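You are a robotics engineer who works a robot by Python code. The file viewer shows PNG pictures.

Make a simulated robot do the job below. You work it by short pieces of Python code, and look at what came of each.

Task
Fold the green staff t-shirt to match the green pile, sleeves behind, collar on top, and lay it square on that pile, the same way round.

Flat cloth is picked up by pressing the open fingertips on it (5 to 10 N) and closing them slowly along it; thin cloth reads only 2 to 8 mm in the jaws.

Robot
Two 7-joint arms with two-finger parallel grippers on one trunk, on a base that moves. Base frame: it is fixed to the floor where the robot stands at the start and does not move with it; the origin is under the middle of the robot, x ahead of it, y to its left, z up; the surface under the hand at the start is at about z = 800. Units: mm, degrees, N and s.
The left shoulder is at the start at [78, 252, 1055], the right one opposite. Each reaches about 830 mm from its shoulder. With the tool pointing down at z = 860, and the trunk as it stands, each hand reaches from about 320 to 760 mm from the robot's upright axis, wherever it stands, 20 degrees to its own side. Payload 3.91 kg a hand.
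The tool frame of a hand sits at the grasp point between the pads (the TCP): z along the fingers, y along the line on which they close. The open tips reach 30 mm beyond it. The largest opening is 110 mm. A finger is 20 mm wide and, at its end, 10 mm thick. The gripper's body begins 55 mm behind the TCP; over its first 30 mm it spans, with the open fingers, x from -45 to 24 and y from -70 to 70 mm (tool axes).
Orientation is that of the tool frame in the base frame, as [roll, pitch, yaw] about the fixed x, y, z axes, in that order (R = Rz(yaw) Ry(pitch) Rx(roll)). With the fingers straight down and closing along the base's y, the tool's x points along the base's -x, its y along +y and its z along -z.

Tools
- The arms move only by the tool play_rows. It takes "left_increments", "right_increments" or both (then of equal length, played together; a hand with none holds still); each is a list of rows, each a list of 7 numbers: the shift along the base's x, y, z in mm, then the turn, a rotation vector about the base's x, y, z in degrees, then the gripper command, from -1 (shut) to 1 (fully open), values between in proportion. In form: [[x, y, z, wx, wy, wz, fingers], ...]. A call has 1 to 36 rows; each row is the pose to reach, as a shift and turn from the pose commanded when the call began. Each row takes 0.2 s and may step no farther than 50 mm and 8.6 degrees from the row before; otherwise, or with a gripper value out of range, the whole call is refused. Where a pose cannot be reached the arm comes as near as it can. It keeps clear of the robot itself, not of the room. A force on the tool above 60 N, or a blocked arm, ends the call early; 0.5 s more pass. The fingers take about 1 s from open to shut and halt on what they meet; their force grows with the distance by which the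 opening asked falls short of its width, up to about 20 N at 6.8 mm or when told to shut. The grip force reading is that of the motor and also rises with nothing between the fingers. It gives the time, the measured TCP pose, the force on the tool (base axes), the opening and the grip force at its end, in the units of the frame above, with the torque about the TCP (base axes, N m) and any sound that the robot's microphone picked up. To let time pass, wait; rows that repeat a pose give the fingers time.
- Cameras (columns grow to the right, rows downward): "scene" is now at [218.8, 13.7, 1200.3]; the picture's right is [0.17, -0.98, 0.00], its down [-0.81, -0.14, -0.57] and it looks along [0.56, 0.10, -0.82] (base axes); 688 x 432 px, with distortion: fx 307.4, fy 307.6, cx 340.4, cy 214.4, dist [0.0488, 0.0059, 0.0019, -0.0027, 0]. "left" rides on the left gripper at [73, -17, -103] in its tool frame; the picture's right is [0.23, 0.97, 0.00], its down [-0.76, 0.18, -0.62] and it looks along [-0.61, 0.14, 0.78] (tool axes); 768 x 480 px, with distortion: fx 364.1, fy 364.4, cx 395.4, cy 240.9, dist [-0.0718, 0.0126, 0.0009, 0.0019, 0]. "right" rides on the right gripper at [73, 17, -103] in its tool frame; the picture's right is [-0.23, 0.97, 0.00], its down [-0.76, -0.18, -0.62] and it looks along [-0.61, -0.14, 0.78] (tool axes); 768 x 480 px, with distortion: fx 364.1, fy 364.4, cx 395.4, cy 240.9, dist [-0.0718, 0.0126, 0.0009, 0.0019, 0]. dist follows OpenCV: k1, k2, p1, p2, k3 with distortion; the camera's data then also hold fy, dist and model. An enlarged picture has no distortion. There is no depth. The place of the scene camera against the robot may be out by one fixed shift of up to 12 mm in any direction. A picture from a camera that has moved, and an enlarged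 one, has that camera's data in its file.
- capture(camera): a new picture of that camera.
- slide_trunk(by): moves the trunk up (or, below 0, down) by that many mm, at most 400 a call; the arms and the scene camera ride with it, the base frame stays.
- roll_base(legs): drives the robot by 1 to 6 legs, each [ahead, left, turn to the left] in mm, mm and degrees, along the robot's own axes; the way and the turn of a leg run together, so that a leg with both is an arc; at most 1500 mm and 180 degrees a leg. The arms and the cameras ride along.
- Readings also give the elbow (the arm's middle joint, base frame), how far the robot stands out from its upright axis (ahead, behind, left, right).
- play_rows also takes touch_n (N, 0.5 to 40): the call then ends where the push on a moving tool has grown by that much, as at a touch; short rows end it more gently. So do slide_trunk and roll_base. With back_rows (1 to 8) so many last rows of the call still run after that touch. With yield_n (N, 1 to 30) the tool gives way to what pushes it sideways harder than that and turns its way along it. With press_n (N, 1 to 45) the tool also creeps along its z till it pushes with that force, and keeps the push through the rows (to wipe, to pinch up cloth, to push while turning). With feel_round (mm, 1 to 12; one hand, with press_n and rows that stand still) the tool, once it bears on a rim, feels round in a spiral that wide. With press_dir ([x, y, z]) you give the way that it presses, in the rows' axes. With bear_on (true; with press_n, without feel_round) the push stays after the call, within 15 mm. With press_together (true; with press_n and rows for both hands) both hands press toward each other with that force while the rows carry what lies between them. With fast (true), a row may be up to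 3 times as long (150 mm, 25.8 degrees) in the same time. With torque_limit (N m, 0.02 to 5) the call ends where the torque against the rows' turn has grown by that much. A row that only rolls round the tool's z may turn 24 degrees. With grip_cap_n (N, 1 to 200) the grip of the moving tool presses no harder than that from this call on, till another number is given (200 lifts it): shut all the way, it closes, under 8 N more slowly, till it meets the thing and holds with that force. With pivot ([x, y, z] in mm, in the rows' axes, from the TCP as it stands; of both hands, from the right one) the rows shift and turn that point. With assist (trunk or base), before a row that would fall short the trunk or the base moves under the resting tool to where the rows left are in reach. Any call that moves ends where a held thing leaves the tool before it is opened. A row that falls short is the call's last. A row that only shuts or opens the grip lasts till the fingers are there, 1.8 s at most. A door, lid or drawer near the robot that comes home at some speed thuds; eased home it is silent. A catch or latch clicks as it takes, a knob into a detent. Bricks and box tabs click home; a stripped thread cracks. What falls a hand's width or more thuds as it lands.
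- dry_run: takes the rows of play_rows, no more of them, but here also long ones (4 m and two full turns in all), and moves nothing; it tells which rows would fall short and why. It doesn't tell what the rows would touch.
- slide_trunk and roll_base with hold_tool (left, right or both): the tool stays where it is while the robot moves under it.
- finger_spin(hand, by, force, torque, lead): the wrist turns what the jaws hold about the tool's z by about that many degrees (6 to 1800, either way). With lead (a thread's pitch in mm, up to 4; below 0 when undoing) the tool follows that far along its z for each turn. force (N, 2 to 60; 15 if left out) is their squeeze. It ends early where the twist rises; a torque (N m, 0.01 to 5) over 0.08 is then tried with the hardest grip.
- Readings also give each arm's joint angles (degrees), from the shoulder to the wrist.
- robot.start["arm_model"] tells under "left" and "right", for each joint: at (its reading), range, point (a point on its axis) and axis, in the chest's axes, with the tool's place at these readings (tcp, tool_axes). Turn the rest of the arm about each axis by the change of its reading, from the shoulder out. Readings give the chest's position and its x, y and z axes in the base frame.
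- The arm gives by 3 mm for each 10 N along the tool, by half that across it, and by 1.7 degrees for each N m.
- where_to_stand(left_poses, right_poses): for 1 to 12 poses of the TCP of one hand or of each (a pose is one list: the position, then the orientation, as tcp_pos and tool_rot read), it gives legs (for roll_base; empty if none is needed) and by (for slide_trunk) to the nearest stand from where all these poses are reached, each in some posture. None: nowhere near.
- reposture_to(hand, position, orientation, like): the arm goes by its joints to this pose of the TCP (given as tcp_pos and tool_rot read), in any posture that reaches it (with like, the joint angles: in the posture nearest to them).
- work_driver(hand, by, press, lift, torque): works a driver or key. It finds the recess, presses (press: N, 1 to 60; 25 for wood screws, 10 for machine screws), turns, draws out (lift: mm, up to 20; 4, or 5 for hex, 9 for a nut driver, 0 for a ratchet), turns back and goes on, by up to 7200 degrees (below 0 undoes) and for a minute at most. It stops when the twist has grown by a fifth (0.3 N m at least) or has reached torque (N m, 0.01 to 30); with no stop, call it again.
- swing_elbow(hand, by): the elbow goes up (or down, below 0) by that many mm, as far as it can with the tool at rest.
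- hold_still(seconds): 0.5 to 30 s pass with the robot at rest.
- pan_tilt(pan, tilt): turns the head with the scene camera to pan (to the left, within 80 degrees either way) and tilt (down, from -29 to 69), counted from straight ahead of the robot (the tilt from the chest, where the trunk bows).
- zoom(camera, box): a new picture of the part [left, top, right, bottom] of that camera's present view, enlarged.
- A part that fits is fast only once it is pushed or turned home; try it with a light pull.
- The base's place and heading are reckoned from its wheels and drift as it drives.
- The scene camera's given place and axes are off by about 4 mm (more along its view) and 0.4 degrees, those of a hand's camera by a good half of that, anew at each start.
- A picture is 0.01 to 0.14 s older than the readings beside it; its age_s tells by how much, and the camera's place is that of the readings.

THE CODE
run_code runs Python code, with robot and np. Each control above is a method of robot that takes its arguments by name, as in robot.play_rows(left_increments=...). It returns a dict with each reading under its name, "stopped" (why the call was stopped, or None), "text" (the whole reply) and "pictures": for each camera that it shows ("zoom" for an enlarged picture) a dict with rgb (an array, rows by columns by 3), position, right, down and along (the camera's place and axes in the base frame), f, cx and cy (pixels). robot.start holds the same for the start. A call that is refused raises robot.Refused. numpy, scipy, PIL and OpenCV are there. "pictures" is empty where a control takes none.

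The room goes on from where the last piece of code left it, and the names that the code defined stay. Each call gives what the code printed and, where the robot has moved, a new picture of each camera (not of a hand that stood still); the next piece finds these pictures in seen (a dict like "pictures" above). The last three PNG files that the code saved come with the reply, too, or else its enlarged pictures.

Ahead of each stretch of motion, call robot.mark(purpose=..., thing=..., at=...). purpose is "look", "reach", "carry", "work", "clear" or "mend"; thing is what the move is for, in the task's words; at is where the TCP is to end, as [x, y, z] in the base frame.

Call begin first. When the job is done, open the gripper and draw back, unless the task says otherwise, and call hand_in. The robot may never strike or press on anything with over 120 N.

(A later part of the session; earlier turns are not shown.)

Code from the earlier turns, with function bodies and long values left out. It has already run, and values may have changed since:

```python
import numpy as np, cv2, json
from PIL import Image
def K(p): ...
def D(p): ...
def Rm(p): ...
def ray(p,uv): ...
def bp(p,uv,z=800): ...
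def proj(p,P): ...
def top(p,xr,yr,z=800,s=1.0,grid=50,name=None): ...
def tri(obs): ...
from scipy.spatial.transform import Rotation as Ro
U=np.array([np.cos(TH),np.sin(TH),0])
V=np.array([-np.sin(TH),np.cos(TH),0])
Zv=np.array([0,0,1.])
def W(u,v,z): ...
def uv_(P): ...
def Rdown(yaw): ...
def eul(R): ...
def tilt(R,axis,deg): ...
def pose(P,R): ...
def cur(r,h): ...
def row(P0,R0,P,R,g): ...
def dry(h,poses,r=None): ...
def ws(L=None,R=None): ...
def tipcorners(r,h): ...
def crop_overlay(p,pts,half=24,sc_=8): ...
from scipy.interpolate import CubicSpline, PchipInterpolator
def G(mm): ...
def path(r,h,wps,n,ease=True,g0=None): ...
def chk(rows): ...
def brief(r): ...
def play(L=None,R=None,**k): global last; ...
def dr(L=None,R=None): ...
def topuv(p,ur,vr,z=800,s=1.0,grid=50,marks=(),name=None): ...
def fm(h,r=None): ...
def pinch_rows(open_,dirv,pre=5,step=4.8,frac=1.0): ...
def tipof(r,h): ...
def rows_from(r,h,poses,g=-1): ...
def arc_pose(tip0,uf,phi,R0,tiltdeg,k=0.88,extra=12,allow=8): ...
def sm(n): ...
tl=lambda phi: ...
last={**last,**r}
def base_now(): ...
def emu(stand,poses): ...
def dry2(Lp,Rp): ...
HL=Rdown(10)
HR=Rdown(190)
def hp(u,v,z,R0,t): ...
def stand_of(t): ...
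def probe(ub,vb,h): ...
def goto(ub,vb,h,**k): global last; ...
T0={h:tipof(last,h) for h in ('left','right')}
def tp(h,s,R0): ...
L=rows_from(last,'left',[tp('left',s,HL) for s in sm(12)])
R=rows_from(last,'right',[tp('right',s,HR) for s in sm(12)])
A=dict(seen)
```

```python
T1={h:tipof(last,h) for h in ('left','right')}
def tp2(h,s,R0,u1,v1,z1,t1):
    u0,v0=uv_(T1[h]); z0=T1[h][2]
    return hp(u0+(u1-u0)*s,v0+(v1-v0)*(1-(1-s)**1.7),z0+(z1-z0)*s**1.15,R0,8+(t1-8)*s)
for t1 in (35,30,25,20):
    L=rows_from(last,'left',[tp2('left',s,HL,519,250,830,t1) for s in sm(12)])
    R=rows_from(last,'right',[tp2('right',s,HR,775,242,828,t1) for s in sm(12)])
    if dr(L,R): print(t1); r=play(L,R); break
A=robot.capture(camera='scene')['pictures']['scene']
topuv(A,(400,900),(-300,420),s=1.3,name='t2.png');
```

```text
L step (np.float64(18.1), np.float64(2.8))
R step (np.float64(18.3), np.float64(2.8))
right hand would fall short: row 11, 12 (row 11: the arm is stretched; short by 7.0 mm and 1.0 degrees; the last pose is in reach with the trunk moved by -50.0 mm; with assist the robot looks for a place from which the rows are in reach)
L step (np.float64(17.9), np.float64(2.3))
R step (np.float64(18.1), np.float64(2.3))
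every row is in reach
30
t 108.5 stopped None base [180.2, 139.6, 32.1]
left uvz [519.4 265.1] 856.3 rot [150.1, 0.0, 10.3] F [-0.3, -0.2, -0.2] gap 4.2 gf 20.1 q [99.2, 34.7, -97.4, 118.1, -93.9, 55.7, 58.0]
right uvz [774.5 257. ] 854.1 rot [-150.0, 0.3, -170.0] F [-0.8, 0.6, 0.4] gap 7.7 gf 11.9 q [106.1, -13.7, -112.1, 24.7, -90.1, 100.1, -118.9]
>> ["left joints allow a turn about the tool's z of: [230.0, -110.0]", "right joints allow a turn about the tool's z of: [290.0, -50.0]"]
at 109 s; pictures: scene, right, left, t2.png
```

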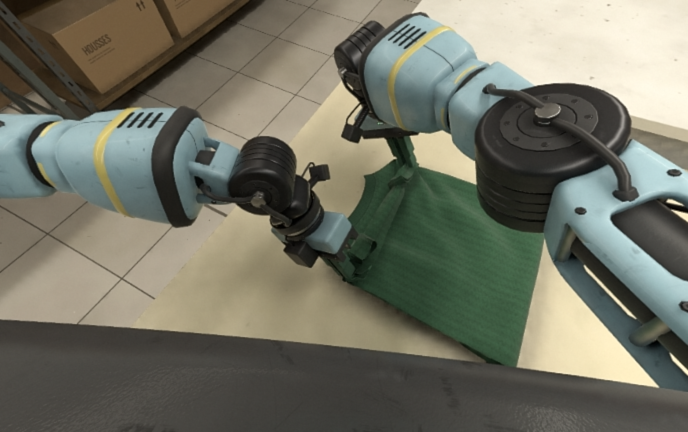

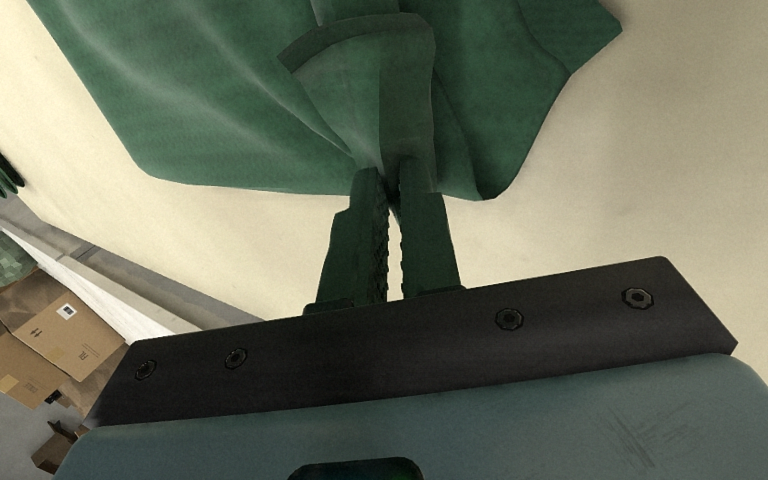

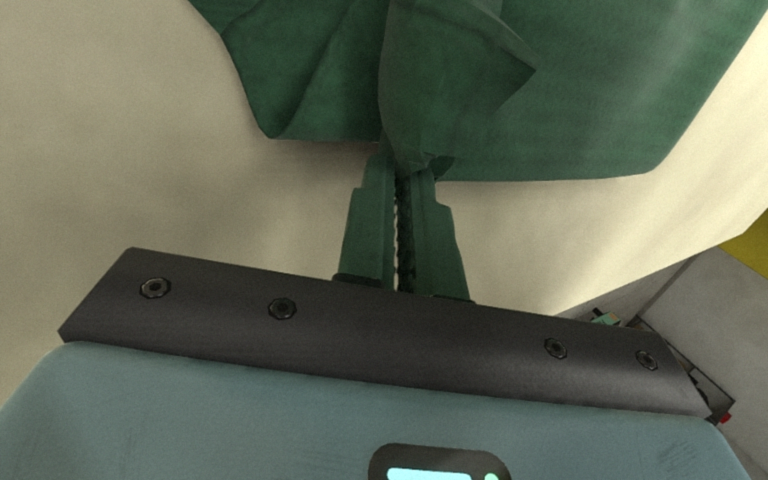

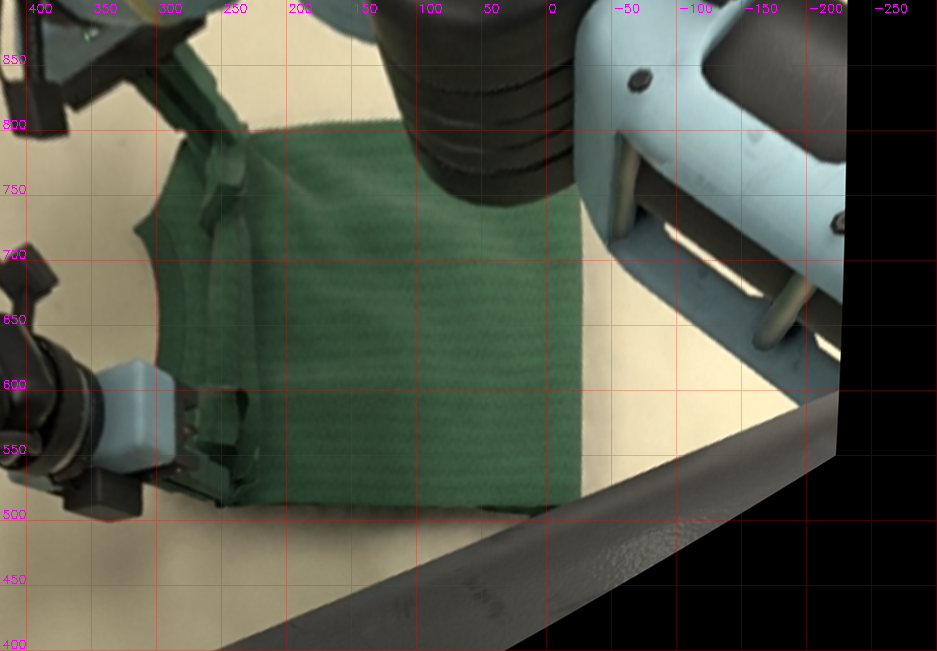

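```python
robot.mark(purpose="clear",thing="green staff t-shirt, hem",at=W(530,320,890).round().tolist())
def relpath(h,R0,du):
    u0,v0=uv_(tipof(last,h)); z0=tipof(last,h)[2]
    w=[]
    for t,dv,dz,tt,g,k in ((0.3,-21,4,12,46,0),(0.42,-20,-3,0,46,0.15),(0.82,62,-4,0,46,1),(1,75,40,-4,46,1)):
        P,R=hp(u0+du*k,v0+dv,z0+dz,R0,tt); w.append((t,P,R,g))
    return path(last,h,w,24,ease=False,g0=0)
L=relpath('left',HL,12);R=relpath('right',HR,-12)
if dr(L,R): r=play(L,R)
A=robot.capture(camera='scene')['pictures']['scene']
topuv(A,(400,900),(-300,420),s=1.3,name='t2.png');
```

```text
L step (np.float64(13.9), np.float64(4.2))
R step (np.float64(13.9), np.float64(4.2))
every row is in reach
t 114.3 stopped None base [180.2, 139.6, 32.1]
left uvz [530.7 323.2] 900.0 rot [-176.2, 0.1, 9.7] F [-0.2, 0.2, 0.1] gap 45.1 gf 0.1 q [116.4, 25.2, -103.9, 118.7, -96.3, 81.4, 71.6]
right uvz [762.6 314.9] 898.5 rot [176.0, -0.2, -170.0] F [-0.5, 0.1, 0.1] gap 45.1 gf 0.1 q [112.5, 6.1, -99.3, 60.4, -86.2, 76.6, -103.8]
>> ["left joints allow a turn about the tool's z of: [240.0, -100.0]", "right joints allow a turn about the tool's z of: [280.0, -60.0]"]
at 114 s; pictures: scene, right, left, t2.png
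```

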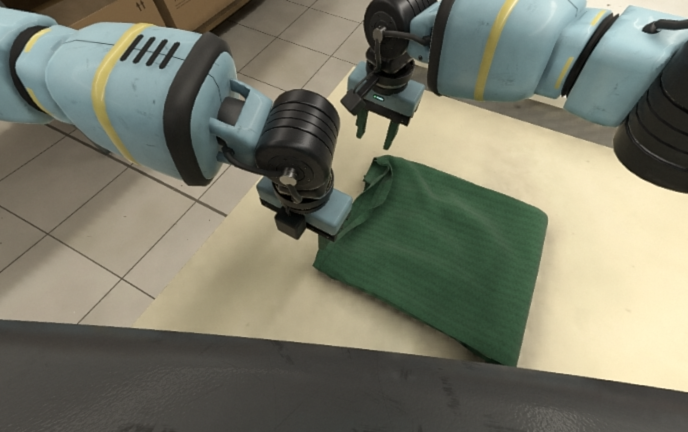

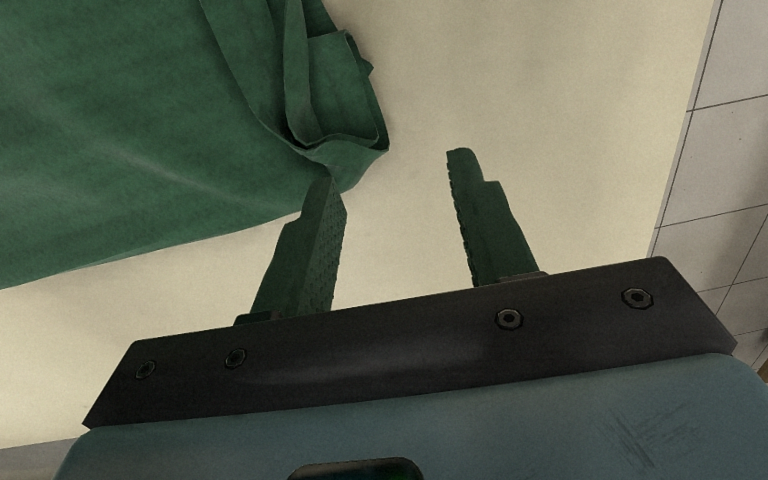

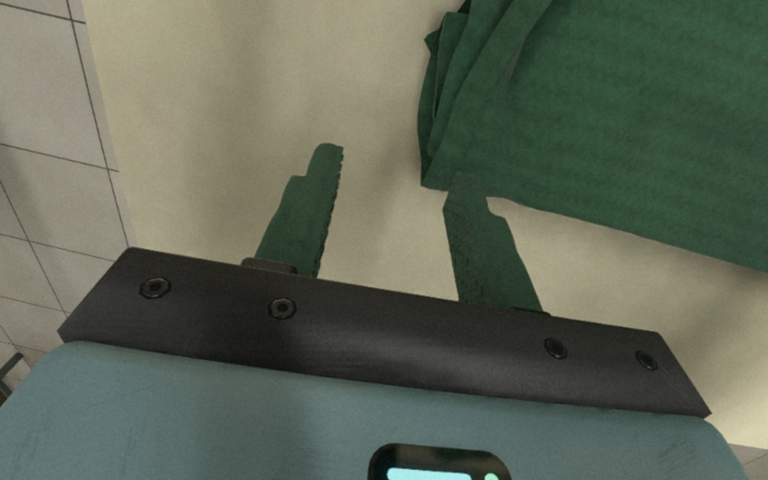

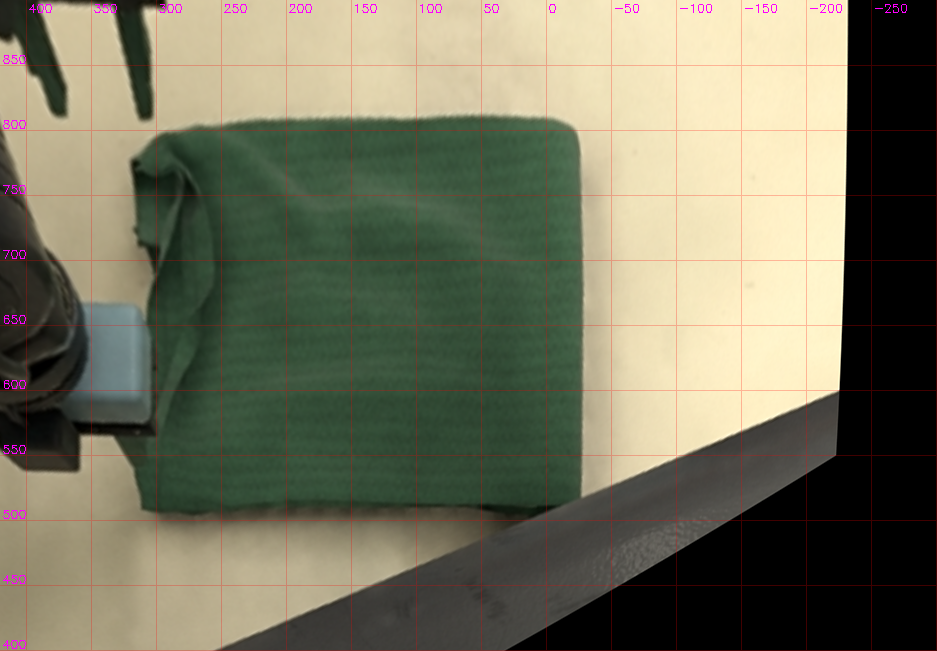

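```python
A=dict(seen)
z=robot.zoom(camera='scene',box=[300,140,570,375]);Zp=z['pictures']['zoom'];Image.fromarray(Zp['rgb']).save('z1.png')
def carry_pose(stand,F,Lat,ztip,rot,t,half=125):
    """hands' midpoint in base axes; rot = turn of the packet from its table pose; t tilt (neg: fingers toward hem side)"""
    B=W(stand[0],stand[1],0);Rb=Ro.from_euler('z',stand[2]+10,degrees=True)
    M=B+Rb.apply([F,Lat,ztip]); Q=Ro.from_euler('z',rot,degrees=True); out=[]
    for s,R0 in ((-1,HL),(1,HR)):
        R=Q*tilt(R0,U,-t); out.append((M+Q.apply(U)*s*half-R.apply([0,0,30]),R))
    return out
for st in ((180,-100,25),(180,-170,30),(160,-220,35)):
    Rb=Ro.from_euler('z',st[2]+10,degrees=True); m0=Rb.inv().apply(W(647-st[0],-10-st[1],0)); print(st,m0.round())
    rotend=-105+(st[2]+18)
    for F,Lat,t in ((480,0,-30),(480,60,-30),(450,0,-15)):
        seq=[(m0[0],m0[1],860,0,-14),(m0[0],m0[1],812,0,-14),(m0[0],m0[1],812,0,-31),(m0[0],m0[1],1000,rotend*.2,-30),((m0[0]+F)/2,(m0[1]+Lat)/2,1150,rotend*.5,t),(F,Lat,1180,rotend,t)]
        ps=[carry_pose(st,*s) for s in seq]
        print('  ',F,Lat,t,dry2(emu(st,[p[0] for p in ps]),emu(st,[p[1] for p in ps]))[:230])
```

```text
(180, -100, 25) [ 461. -116.    0.]
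   480 0 -30 every row is in reach
   480 60 -30 every row is in reach
   450 0 -15 every row is in reach
(180, -170, 30) [484. -95.   0.]
   480 0 -30 every row is in reach
   480 60 -30 every row is in reach
   450 0 -15 every row is in reach
(160, -220, 35) [ 519. -107.    0.]
   480 0 -30 every row is in reach
   480 60 -30 every row is in reach
   450 0 -15 every row is in reach
at 114 s; pictures: scene, z1.png
```

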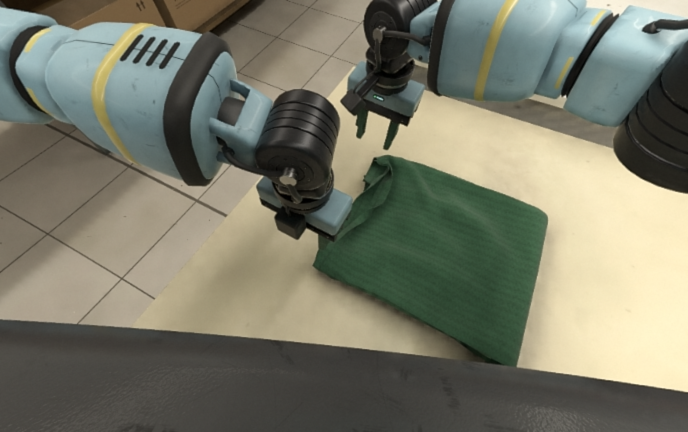

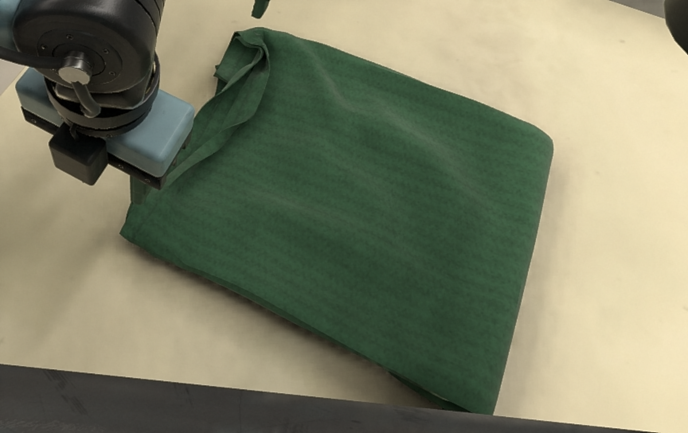

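```python
robot.mark(purpose="reach",thing="folded green t-shirt, corners of the fold",at=W(530,-20,890).round().tolist())
r=goto(185,-170,28)
Lp,Rp=hp(530,-15,865,HL,-14),hp(764,-17,865,HR,-14)
L=path(last,'left',[(1,Lp[0],Lp[1],50)],8)
R=path(last,'right',[(1,Rp[0],Rp[1],50)],8)
if r['stopped'] is None and dr(L,R): r=play(L,R)
A={c:robot.capture(camera=c)['pictures'][c] for c in ('left','right','scene')}
a=topuv(A['left'],(440,640),(-120,120),s=2.5,z=815,grid=20,marks=fm('left'))
b=topuv(A['right'],(660,860),(-120,120),s=2.5,z=815,grid=20,marks=fm('right'))
Image.fromarray(np.hstack([a,b])).save('t1.png')
```

```text
leg [-132.1, -243.2, 5.9]
t 116.9 stopped None base [214.1, -135.8, 37.9]
left uvz [489.1  79.4] 899.5 rot [-176.2, 0.1, 15.5] F [0.1, 0.1, 0.1] gap 45.1 gf 0.1 q [116.4, 25.2, -103.9, 118.7, -96.4, 81.4, 71.6]
right uvz [720.8  94.8] 898.1 rot [176.0, -0.2, -164.1] F [-0.4, 0.1, -0.2] gap 45.1 gf 0.1 q [112.5, 6.1, -99.3, 60.4, -86.2, 76.6, -103.9]
base uv [ 187.3 -170.9] 27.9
L step (np.float64(16.9), np.float64(1.8))
R step (np.float64(19.6), np.float64(1.8))
every row is in reach
t 118.9 stopped None base [214.1, -135.6, 37.9]
left uvz [530.3 -22.4] 894.7 rot [-166.0, 0.3, 10.0] F [0.0, 0.6, 0.4] gap 48.1 gf 0.1 q [115.8, 0.4, -104.1, 103.1, -95.7, 89.7, 75.4]
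right uvz [763.6 -23.8] 894.7 rot [165.9, -0.1, -169.9] F [-0.1, 0.1, -0.1] gap 48.1 gf 0.0 q [111.1, 32.8, -97.5, 85.6, -90.0, 66.3, -99.6]
>> ["left joints allow a turn about the tool's z of: [240.0, -100.0]", "right joints allow a turn about the tool's z of: [270.0, -70.0]"]
at 119 s; pictures: scene, right, left, t1.png
```

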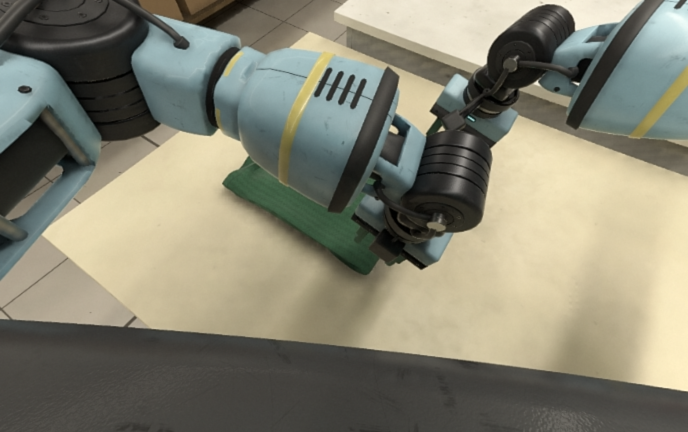

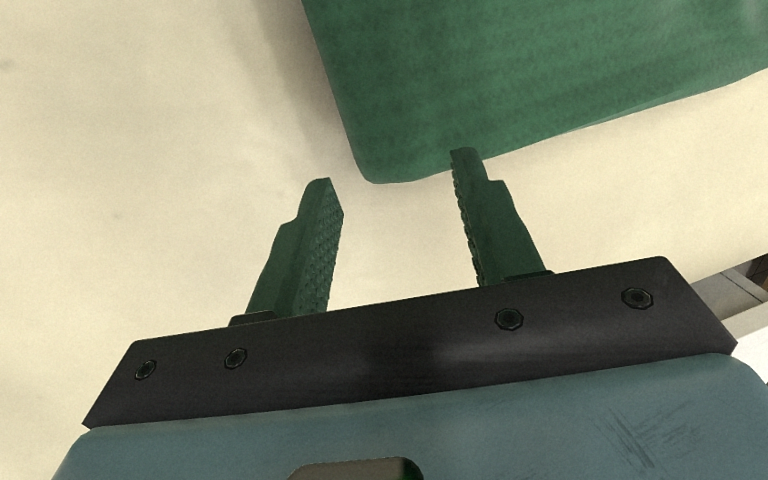

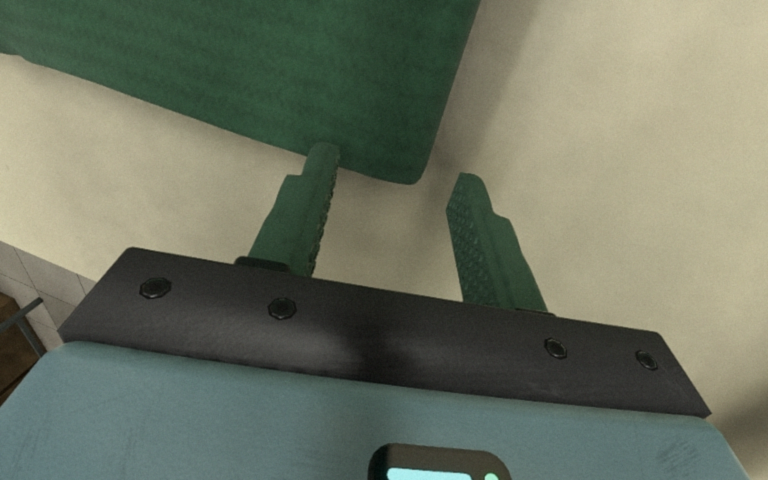

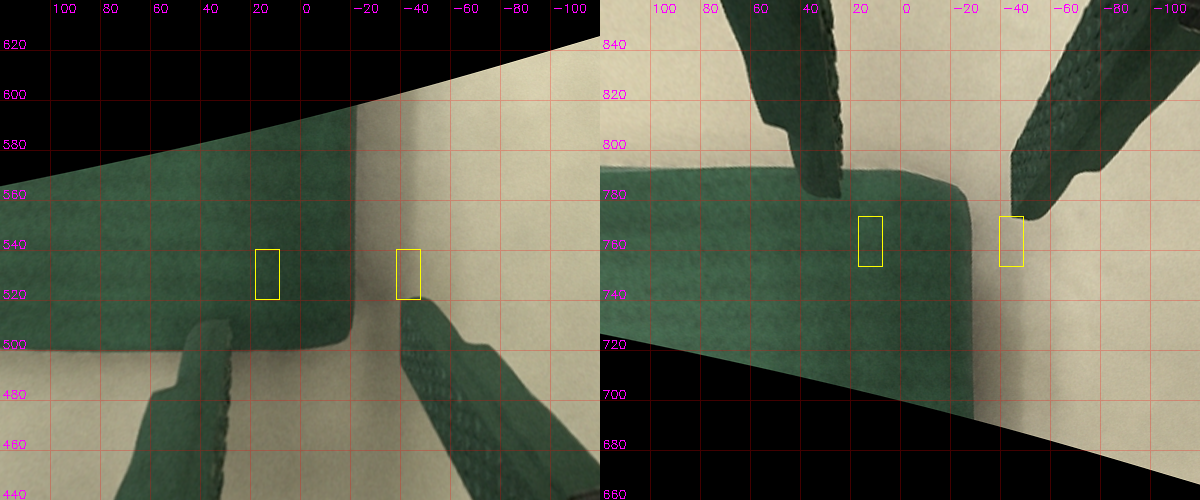

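```python
robot.mark(purpose="reach",thing="folded green t-shirt, corners of the fold",at=W(528,-12,838).round().tolist())
Lp,Rp=hp(528,-12,813,HL,-14),hp(766,-19,810,HR,-14)
L=path(last,'left',[(1,Lp[0],Lp[1],48)],6)
R=path(last,'right',[(1,Rp[0],Rp[1],48)],6)
if dr(L,R):
    r=play(L,R)
    still=[[0,0,0,0,0,0,G(48)]]*5
    r=play(still,still,press_n=6,press_dir=[0,0,-1])
for h in ('left','right'): t=tipof(last,h); print(h,uv_(t),t[2])
```

```text
L step (np.float64(10.7), np.float64(0.1))
R step (np.float64(11.4), np.float64(0.0))
every row is in reach
t 120.4 stopped None base [214.0, -135.6, 37.9]
left uvz [527.2 -18.9] 841.0 rot [-165.8, -0.1, 10.0] F [0.1, 0.2, 0.4] gap 48.1 gf 0.0 q [111.4, -0.5, -109.8, 101.1, -101.1, 85.1, 76.1]
right uvz [766.5 -26.7] 838.3 rot [166.0, -0.2, -169.8] F [-0.4, 0.2, 0.0] gap 48.3 gf 0.1 q [106.3, 31.4, -100.2, 81.8, -92.2, 60.8, -101.6]
>> ["left joints allow a turn about the tool's z of: [250.0, -110.0]", "right joints allow a turn about the tool's z of: [270.0, -70.0]"]
t 121.6 stopped None base [214.0, -135.6, 37.9]
left uvz [527.6 -19.3] 835.7 rot [-165.9, -0.2, 9.9] F [-0.7, 1.7, 9.0] gap 47.4 gf 0.1 q [110.8, -0.7, -110.2, 100.5, -101.7, 84.7, 76.0]
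right uvz [766.3 -26.1] 832.8 rot [166.2, 0.1, -170.1] F [-0.1, -0.5, 5.4] gap 48.3 gf 0.0 q [105.8, 31.0, -100.4, 81.2, -92.9, 60.4, -101.3]
>> ["left joints allow a turn about the tool's z of: [250.0, -110.0]", "right joints allow a turn about the tool's z of: [270.0, -70.0]"]
left [527.67715179 -11.99532727] 806.6040168052241
right [766.37919831 -18.90943973] 803.6660159763624
at 122 s; pictures: scene, right, left
```

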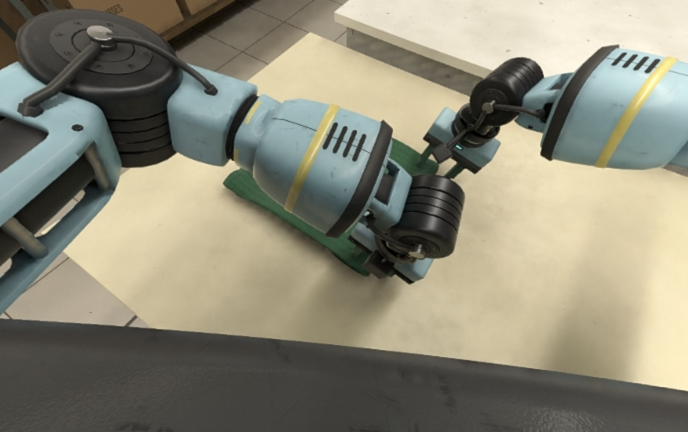

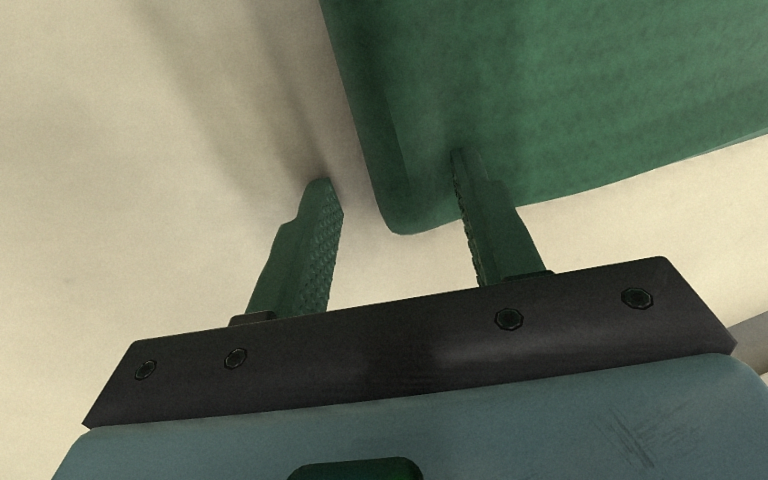

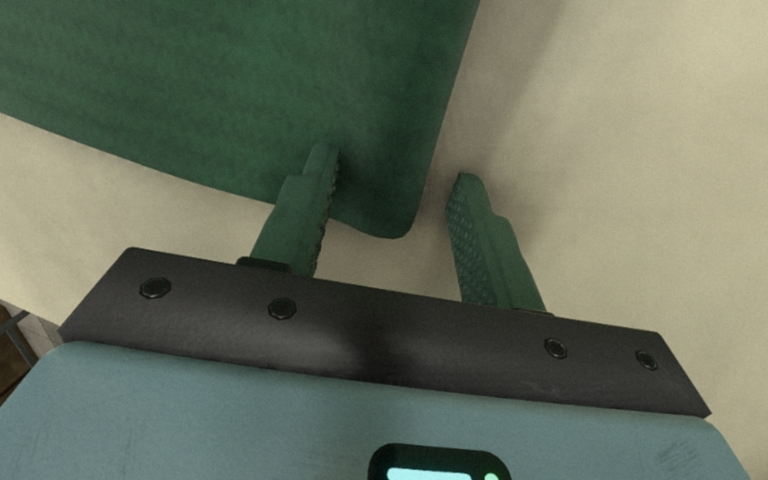

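```python
gaps=[48,43.5,39,34.5,30,25.5,21,16.5,12,6,0,0,0]
def scoop(h,R0):
    t=tipof(last,h); th0=np.radians(14); E=t+24*(np.cos(th0)*V+np.sin(th0)*Zv); poses=[]
    for i,g in enumerate(gaps):
        ge=max(gaps[min(i+1,len(gaps)-1)],10); th=min(np.arcsin(14/(ge+10)),np.radians(31))
        c=E-ge/2*(np.cos(th)*V+np.sin(th)*Zv); R=tilt(R0,U,np.degrees(th)); poses.append((c-R.apply([0,0,30]),R))
    return rows_from(last,h,poses,[G(g) for g in gaps])
L=scoop('left',HL);R=scoop('right',HR)
if dr(L,R): r=play(L,R,press_n=6,press_dir=[0,0,-1])
for h in ('left','right'): t=tipof(last,h); print(h,uv_(t),t[2])
```

```text
L step (np.float64(2.2), np.float64(4.2))
R step (np.float64(2.3), np.float64(4.2))
every row is in reach
t 125.8 stopped None base [214.0, -135.6, 37.9]
left uvz [527.4  -7.4] 831.8 rot [-148.7, -0.2, 10.1] F [-0.5, 1.1, 6.2] gap 8.2 gf 20.0 q [112.0, -9.6, -116.2, 94.7, -101.6, 95.4, 79.3]
right uvz [765.3 -14.5] 833.3 rot [148.4, -0.1, -169.9] F [-1.2, 0.1, 6.1] gap 7.7 gf 18.2 q [99.5, 37.7, -94.9, 86.0, -92.6, 44.4, -106.3]
>> ["left joints allow a turn about the tool's z of: [250.0, -100.0]", "right joints allow a turn about the tool's z of: [280.0, -60.0]"]
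left [527.49021483   8.18639326] 806.1663912656836
right [765.23426465   1.20492296] 807.7482308933278
at 126 s; pictures: scene, right, left
```

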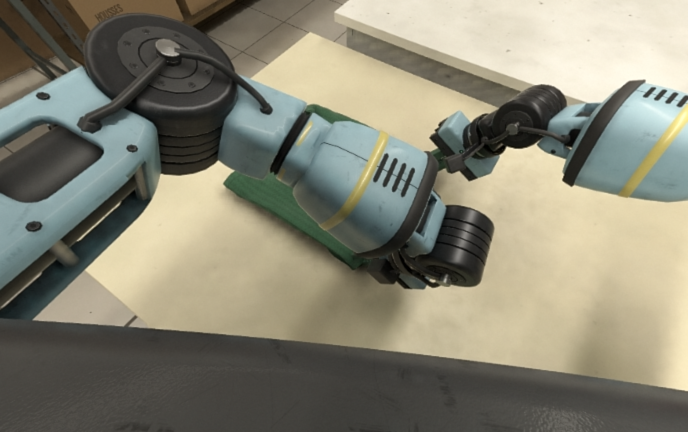

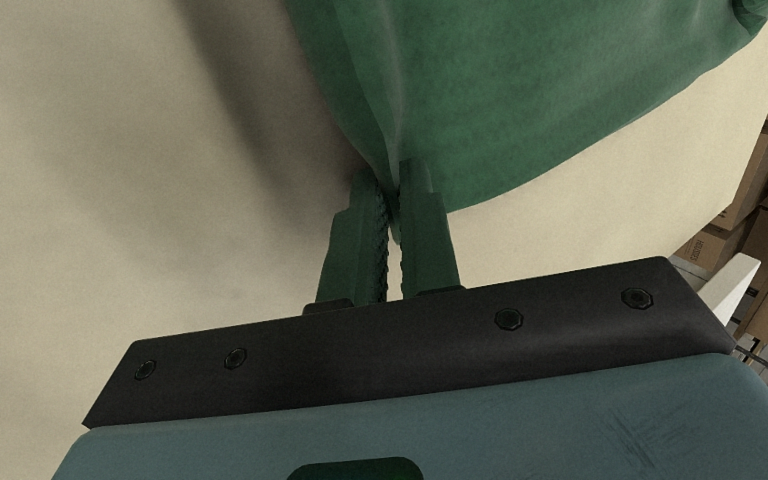

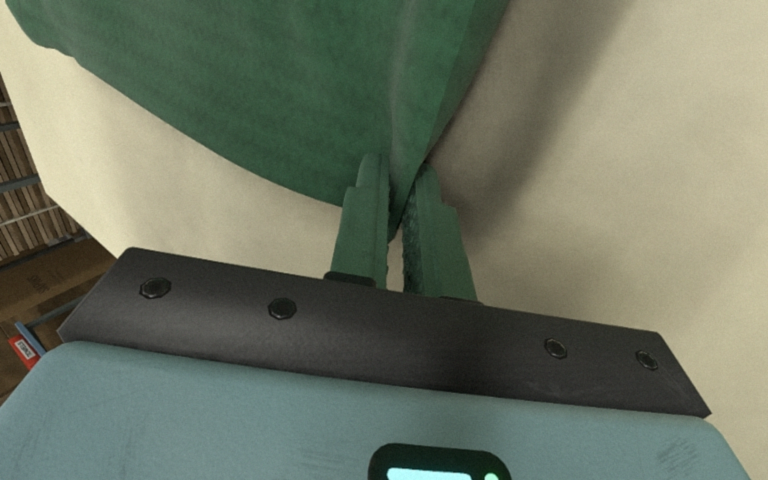

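```python
def pair(M,ang,t,half):
    """M tips' midpoint; ang = turn (deg) of packet about z from the table pose; t tilt"""
    Q=Ro.from_euler('z',ang,degrees=True); out=[]
    for s,R0 in ((-1,HL),(1,HR)):
        R=Q*tilt(R0,U,-t); out.append((np.array(M)+Q.apply(U)*s*half-R.apply([0,0,30]),R))
    return out
def pair_rows(keys,n,half,ease=True,g=-1):
    """keys: (time, M, ang, tilt); starts from the present poses"""
    ts=[k[0] for k in keys]; f=PchipInterpolator(ts,np.array([list(k[1])+[k[2],k[3]] for k in keys]))
    p0=pair(keys[0][1],keys[0][2],keys[0][3],half); err=[cur(last,h)[0]-p0[i][0] for i,h in enumerate(('left','right'))]
    ss=sm(n) if ease else np.arange(1,n+1)/n; Lp=[];Rp=[]
    for s in ss:
        x=f(min(s,1)); p=pair(x[:3],x[3],x[4],half); k=max(0,1-3*s)
        Lp.append((p[0][0]+k*err[0],p[0][1]));Rp.append((p[1][0]+k*err[1],p[1][1]))
    return rows_from(last,'left',Lp,g),rows_from(last,'right',Rp,g)
def pair_now():
    a,b=tipof(last,'left'),tipof(last,'right'); d=b-a
    return (a+b)/2,np.degrees(np.arctan2(d@V,d@U)),np.linalg.norm(d[:2])/2
M0,a0,HALF=pair_now(); print(M0,a0,HALF)
b,hd=base_now(); Rb=Ro.from_euler('z',hd,degrees=True)
Mc=b+Rb.apply([490,0,1205])
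keys=[(0,M0,a0,-31),(0.3,M0+W(0,55,190),a0,-25),(0.6,M0+W(-10,85,345),a0-6,-22),(1,Mc,-57,-22)]
L,R=pair_rows(keys,32,HALF)
robot.mark(purpose="carry",thing="folded green t-shirt to the green pile",at=W(850,-750,905).round().tolist())
if dr(L,R): r=play(L,R)
```

```text
[635.72715248 116.86394555 806.95731108] -1.6820352077195366 118.92326743721101
L step (np.float64(24.7), np.float64(4.5))
R step (np.float64(24.1), np.float64(4.5))
every row is in reach
t 133.0 stopped None base [214.0, -135.6, 37.9]
left uvz [546.4 151.9] 1230.9 rot [-158.4, -0.2, -46.9] F [-0.3, 0.2, -0.9] gap 7.1 gf 18.8 q [147.7, 30.0, -85.5, 102.4, -78.7, 99.3, -11.7]
right uvz [676.6 -48.5] 1229.5 rot [158.3, -0.1, 133.1] F [-0.6, 0.0, -0.6] gap 7.0 gf 16.6 q [149.6, 32.1, -90.1, 100.1, -77.2, 92.9, -26.2]
>> ["left joints allow a turn about the tool's z of: [160.0, -190.0]", "right joints allow a turn about the tool's z of: [200.0, -140.0]"]
at 133 s; pictures: scene, right, left
```

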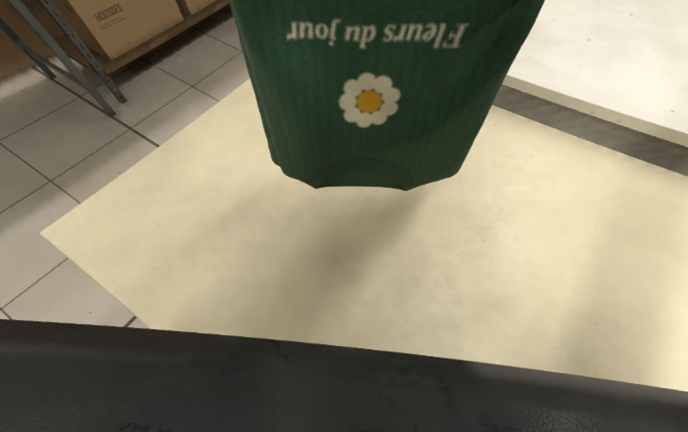

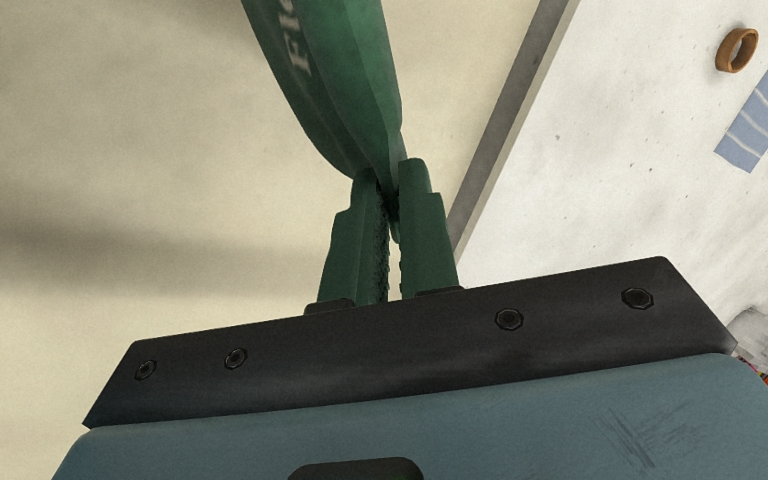

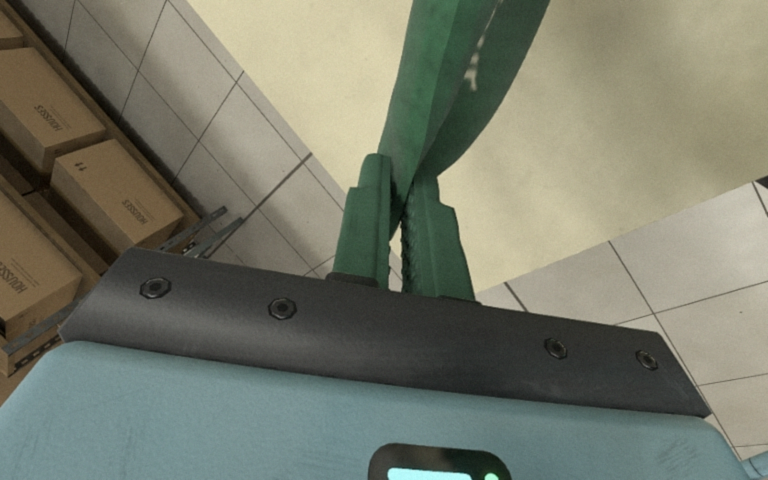

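```python
r=goto(70,-430,3)
r=robot.pan_tilt(pan=-35,tilt=48); last={**last,**r}
```

```text
leg [-183.5, -220.4, -24.9]
t 137.5 stopped None base [142.9, -412.6, 13.0]
left uvz [ 534.8 -291.5] 1230.1 rot [-158.4, 0.0, -72.2] F [-0.1, 0.2, -0.5] gap 7.0 gf 18.3 q [147.7, 29.9, -85.6, 102.4, -78.8, 99.4, -11.9]
right uvz [ 568.1 -527.8] 1229.1 rot [158.5, 0.1, 107.8] F [-0.4, 0.6, -0.7] gap 7.0 gf 17.4 q [149.6, 31.8, -90.2, 99.8, -77.2, 93.1, -26.0]
base uv [  69.1 -431.1] 3.0
at 140 s; pictures: scene, right, left
```

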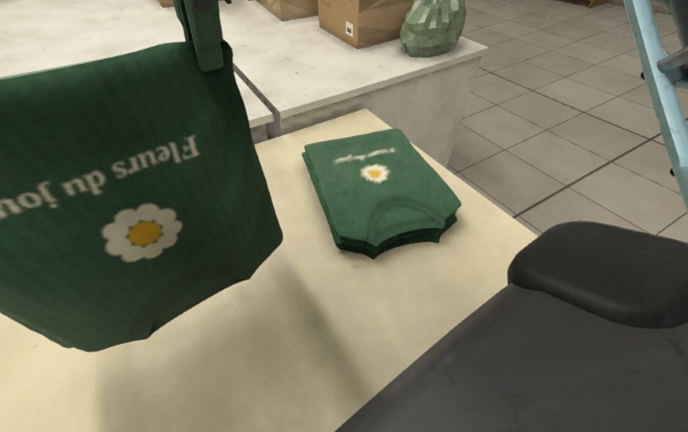

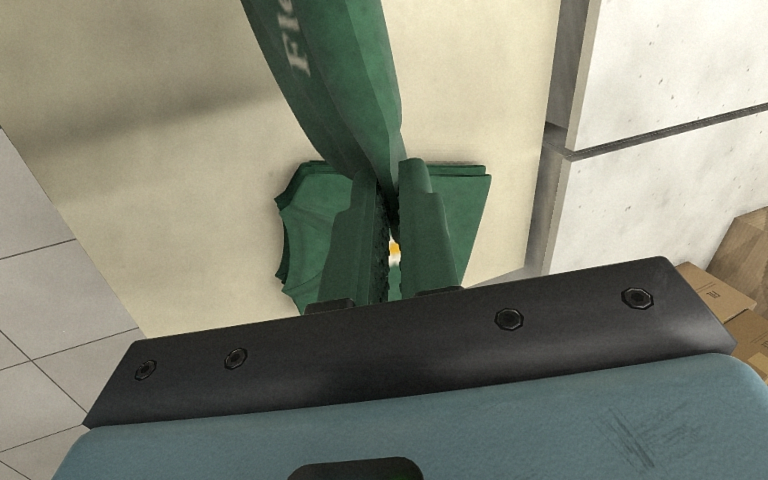

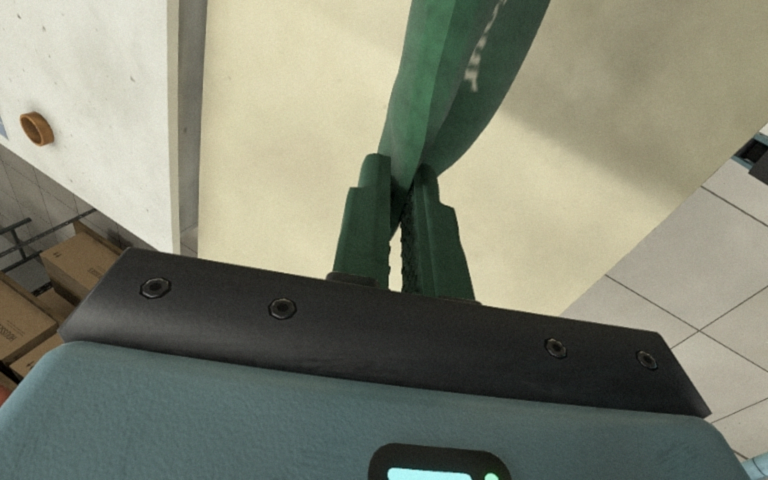

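```python
B1=dict(seen)
z=robot.zoom(camera='scene',box=[280,105,500,275]);Zq=z['pictures']['zoom'];Image.fromarray(Zq['rgb']).save('z1.png')
z=robot.zoom(camera='right',box=[250,140,530,330]);Zr=z['pictures']['zoom'];Image.fromarray(Zr['rgb']).save('z2.png')
a=topuv(Zq,(420,920),(-1060,-600),s=1.3,z=850);b=topuv(Zr,(420,920),(-1060,-600),s=1.3,z=850)
Image.fromarray(np.hstack([a,b])).save('t1.png')
print(Zq['rgb'].shape,Zr['rgb'].shape)
```

```text
(433, 688, 3) (480, 768, 3)
at 140 s; pictures: z1.png, z2.png, t1.png
```

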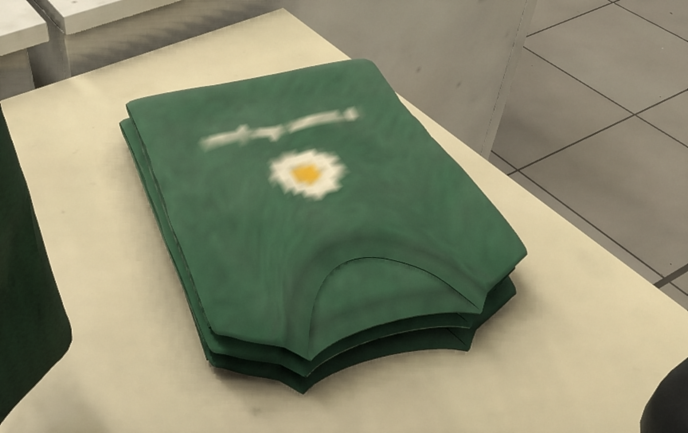

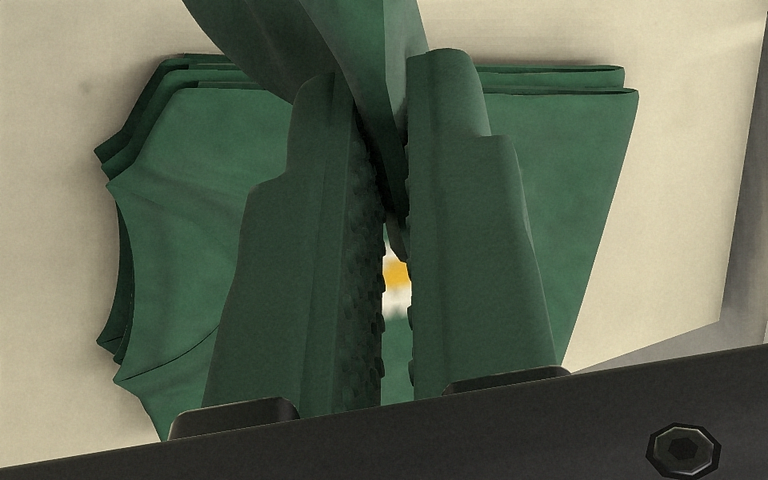

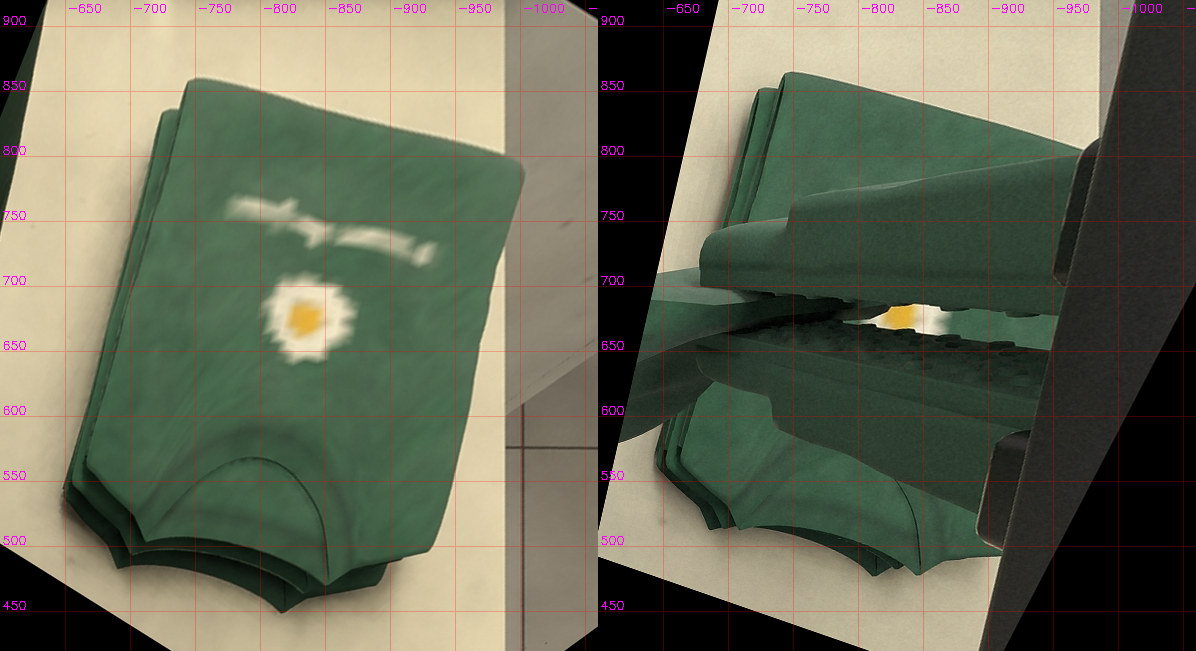

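```python
for n,a,b in (('tipL',(311,361),(106,186)),('tipR',(483,314),(113,381)),('shL',(213,333),(176,90)),('farL',(126,103),(638,92)),('flower',(306,174),(397,274)),('btipL',(303,394),(94,151)),('btipR',(470,351),(96,341)),('tabcorner',(283,9),(721,320)),('speck',(256,412),(84,89))):
    X,e=tri([(Zq,a),(Zr,b)]); print(n,uv_(X).round(1),X[2],e)
sB=B1['scene']
print('table right edge',uv_(bp(Zq,[(283,9),(500,170),(688,297)],795)).round(1),'far edge',uv_(bp(Zq,[(0,100),(283,9)],795)).round(1))
# hanging packet: intersect rays with the vertical plane through the fingertips
M,a,hf=pair_now(); Q=Ro.from_euler('z',a,degrees=True); e=Q.apply(U); n=Q.apply(V)
def onplane(p,uv,off=0):
    d=ray(p,uv); o=np.array(p['position']); t=((M+n*off-o)@n)/(d@n); P=o+d*t[:,None]; return np.c_[(P-M)@e,P[:,2]-M[2]].round()
print(M,a,hf)
for off in (-10,10): print(off,onplane(sB,[(251,280),(149,339),(283,241),(72,349),(146,232)],off).tolist())
res={}
def probe2(ub,vb,h):
    B=W(ub,vb,0);Rb=Ro.from_euler('z',h+10,degrees=True)
    Lp=[(B+Rb.apply([x,y,z]),Rb*Rdown(-90)) for x,y,z in ((545,250,900),(200,650,900),(400,250,900))]
    Rp=[(B+Rb.apply([x,y,z]),Rb*Rdown(90)) for x,y,z in ((545,-250,900),(200,-650,900),(400,-250,900))]
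    return stand_of(ws(Lp,Rp))
S=set()
for h in (-12,-27):
    for vb in (-560,-620,-680,-740):
        for ub in (40,120,200,260,300): S.add(probe2(ub,vb,h))
print(sorted(s for s in S if s and s[3]==0))
```

```text
tipL [ 512.1 -720. ] 832.0 [1.3, 1.3]
tipR [ 475.6 -862.8] 832.6 [2.1, 2.1]
shL [ 564.8 -665.4] 846.9 [0.8, 0.8]
farL [ 871.2 -750.9] 840.3 [0.2, 0.2]
flower [ 679.1 -837.5] 844.3 [0.6, 0.6]
btipL [ 510.3 -714.7] 793.4 [1.5, 1.5]
btipR [ 470.3 -855.4] 794.3 [2.6, 2.6]
tabcorner [ 1018.4 -1056.4] 786.1 [0.5, 0.5]
speck [ 516.3 -674. ] 793.4 [1.3, 1.3]
table right edge [[ 1005.1 -1046. ]
 [  623.6 -1048.6]
 [  412.1 -1062.5]] far edge [[ 1010.9  -659.6]
 [ 1005.1 -1046. ]]
[ 623.88079851 -305.44338289 1202.01638537] -82.07774134730165 119.37319138791983
-10 [[78.0, -354.0], [-79.0, -340.0], [151.0, -305.0], [-133.0, -271.0], [-4.0, -156.0]]
10 [[82.0, -384.0], [-85.0, -369.0], [159.0, -332.0], [-143.0, -296.0], [-5.0, -174.0]]
[(73, -506, -27, 0.0), (77, -581, -27, 0.0), (77, -581, 3, 0.0), (81, -656, -27, 0.0), (81, -656, -12, 0.0), (81, -656, 3, 0.0), (148, -502, -27, 0.0), (148, -502, -12, 0.0), (152, -577, -27, 0.0), (152, -577, -12, 0.0), (155, -652, -27, 0.0), (155, -652, -12, 0.0), (155, -652, 3, 0.0), (223, -499, -27, 0.0), (223, -499, -12, 0.0), (226, -573, -27, 0.0), (226, -573, -12, 0.0), (230, -648, -27, 0.0), (230, -648, -12, 0.0)]
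at 140 s; pictures: scene
```

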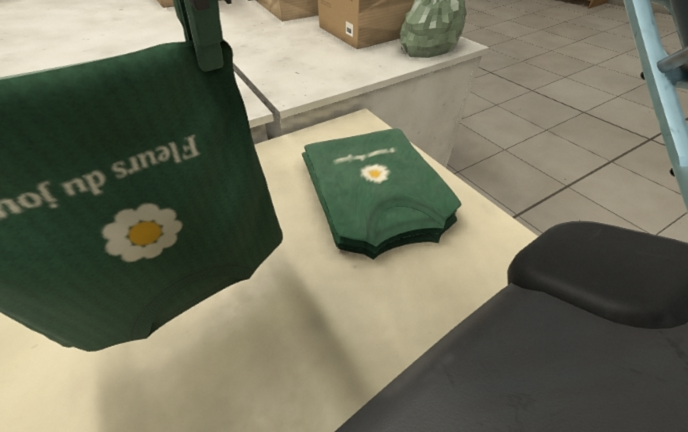

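```python
S=set()
for h in (-12,-27):
    for vb in (-600,-680):
        for ub in (-120,-60,0):
            B=W(ub,vb,0);Rb=Ro.from_euler('z',h+10,degrees=True)
            Lp=[(B+Rb.apply([x,y,z]),Rb*Rdown(-90)) for x,y,z in ((380,100,1000),(0,700,900),(350,250,1000))]
            Rp=[(B+Rb.apply([x,y,z]),Rb*Rdown(90)) for x,y,z in ((380,-100,1000),(-100,-700,900),(350,-250,1000))]
            S.add(stand_of(ws(Lp,Rp)))
print(sorted(s for s in S if s))
PA=np.radians(-14.4); PD=np.cos(PA)*U+np.sin(PA)*V; PN=np.cross(Zv,PD); PO=W(492.5,-788,0)
def PP(s,l,z): return PO+s*PD+l*PN+z*Zv
for st,seq in (((-13,-627,-18),[(-40,1200,-22),(-40,1165,-22),(30,1140,-18),(100,1075,-12)]),((228,-645,-18),[(100,1075,-12),(200,975,-4),(290,890,5),(328,875,10),(370,880,-5)])):
    ps=[pair(PP(s,0,z),-104.4,t,HALF) for s,z,t in seq]
    print(st,dry2(emu(st,[p[0] for p in ps]),emu(st,[p[1] for p in ps]))[:400])
```

```text
[(-148, -593, -12, 0.0), (-148, -593, 3, 0.0), (-144, -668, -12, 0.0), (-144, -668, 3, 0.0), (-73, -589, -12, 0.0), (-73, -589, 3, 0.0), (-69, -664, -12, 0.0), (-69, -664, 3, 0.0)]
(-13, -627, -18) every row is in reach
(228, -645, -18) every row is in reach
at 140 s; pictures: scene
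```

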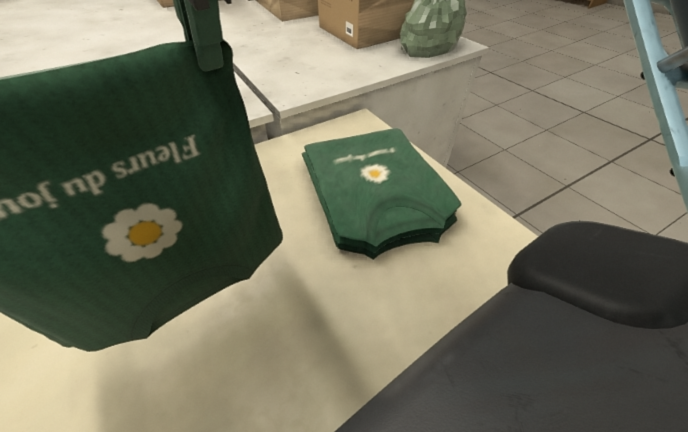

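```python
robot.mark(purpose="carry",thing="folded green t-shirt to the green pile",at=PP(328,119,905).round().tolist())
r=goto(-13,-627,-18)
r=robot.pan_tilt(pan=0,tilt=52); last={**last,**r}
M,a,hf=pair_now(); print((M-PO)@PD,(M-PO)@PN,M[2],a)
```

```text
leg [-55.9, -205.7, -21.0]
t 142.5 stopped None base [93.8, -614.5, -7.7]
left uvz [ 470.2 -658.6] 1230.4 rot [-158.3, 0.1, -92.9] F [0.1, 0.2, -0.9] gap 7.0 gf 17.9 q [147.7, 30.0, -85.6, 102.4, -78.9, 99.4, -11.9]
right uvz [ 418.  -891.2] 1229.2 rot [158.4, 0.0, 87.1] F [-0.5, 0.7, -0.6] gap 7.0 gf 16.5 q [149.6, 31.8, -90.2, 99.8, -77.2, 93.1, -26.0]
base uv [ -14.3 -621.5] -17.7
-38.987770218979755 0.9829021746744897 1201.8663853659075 -102.65576560984356
at 144 s; pictures: scene, right, left
```

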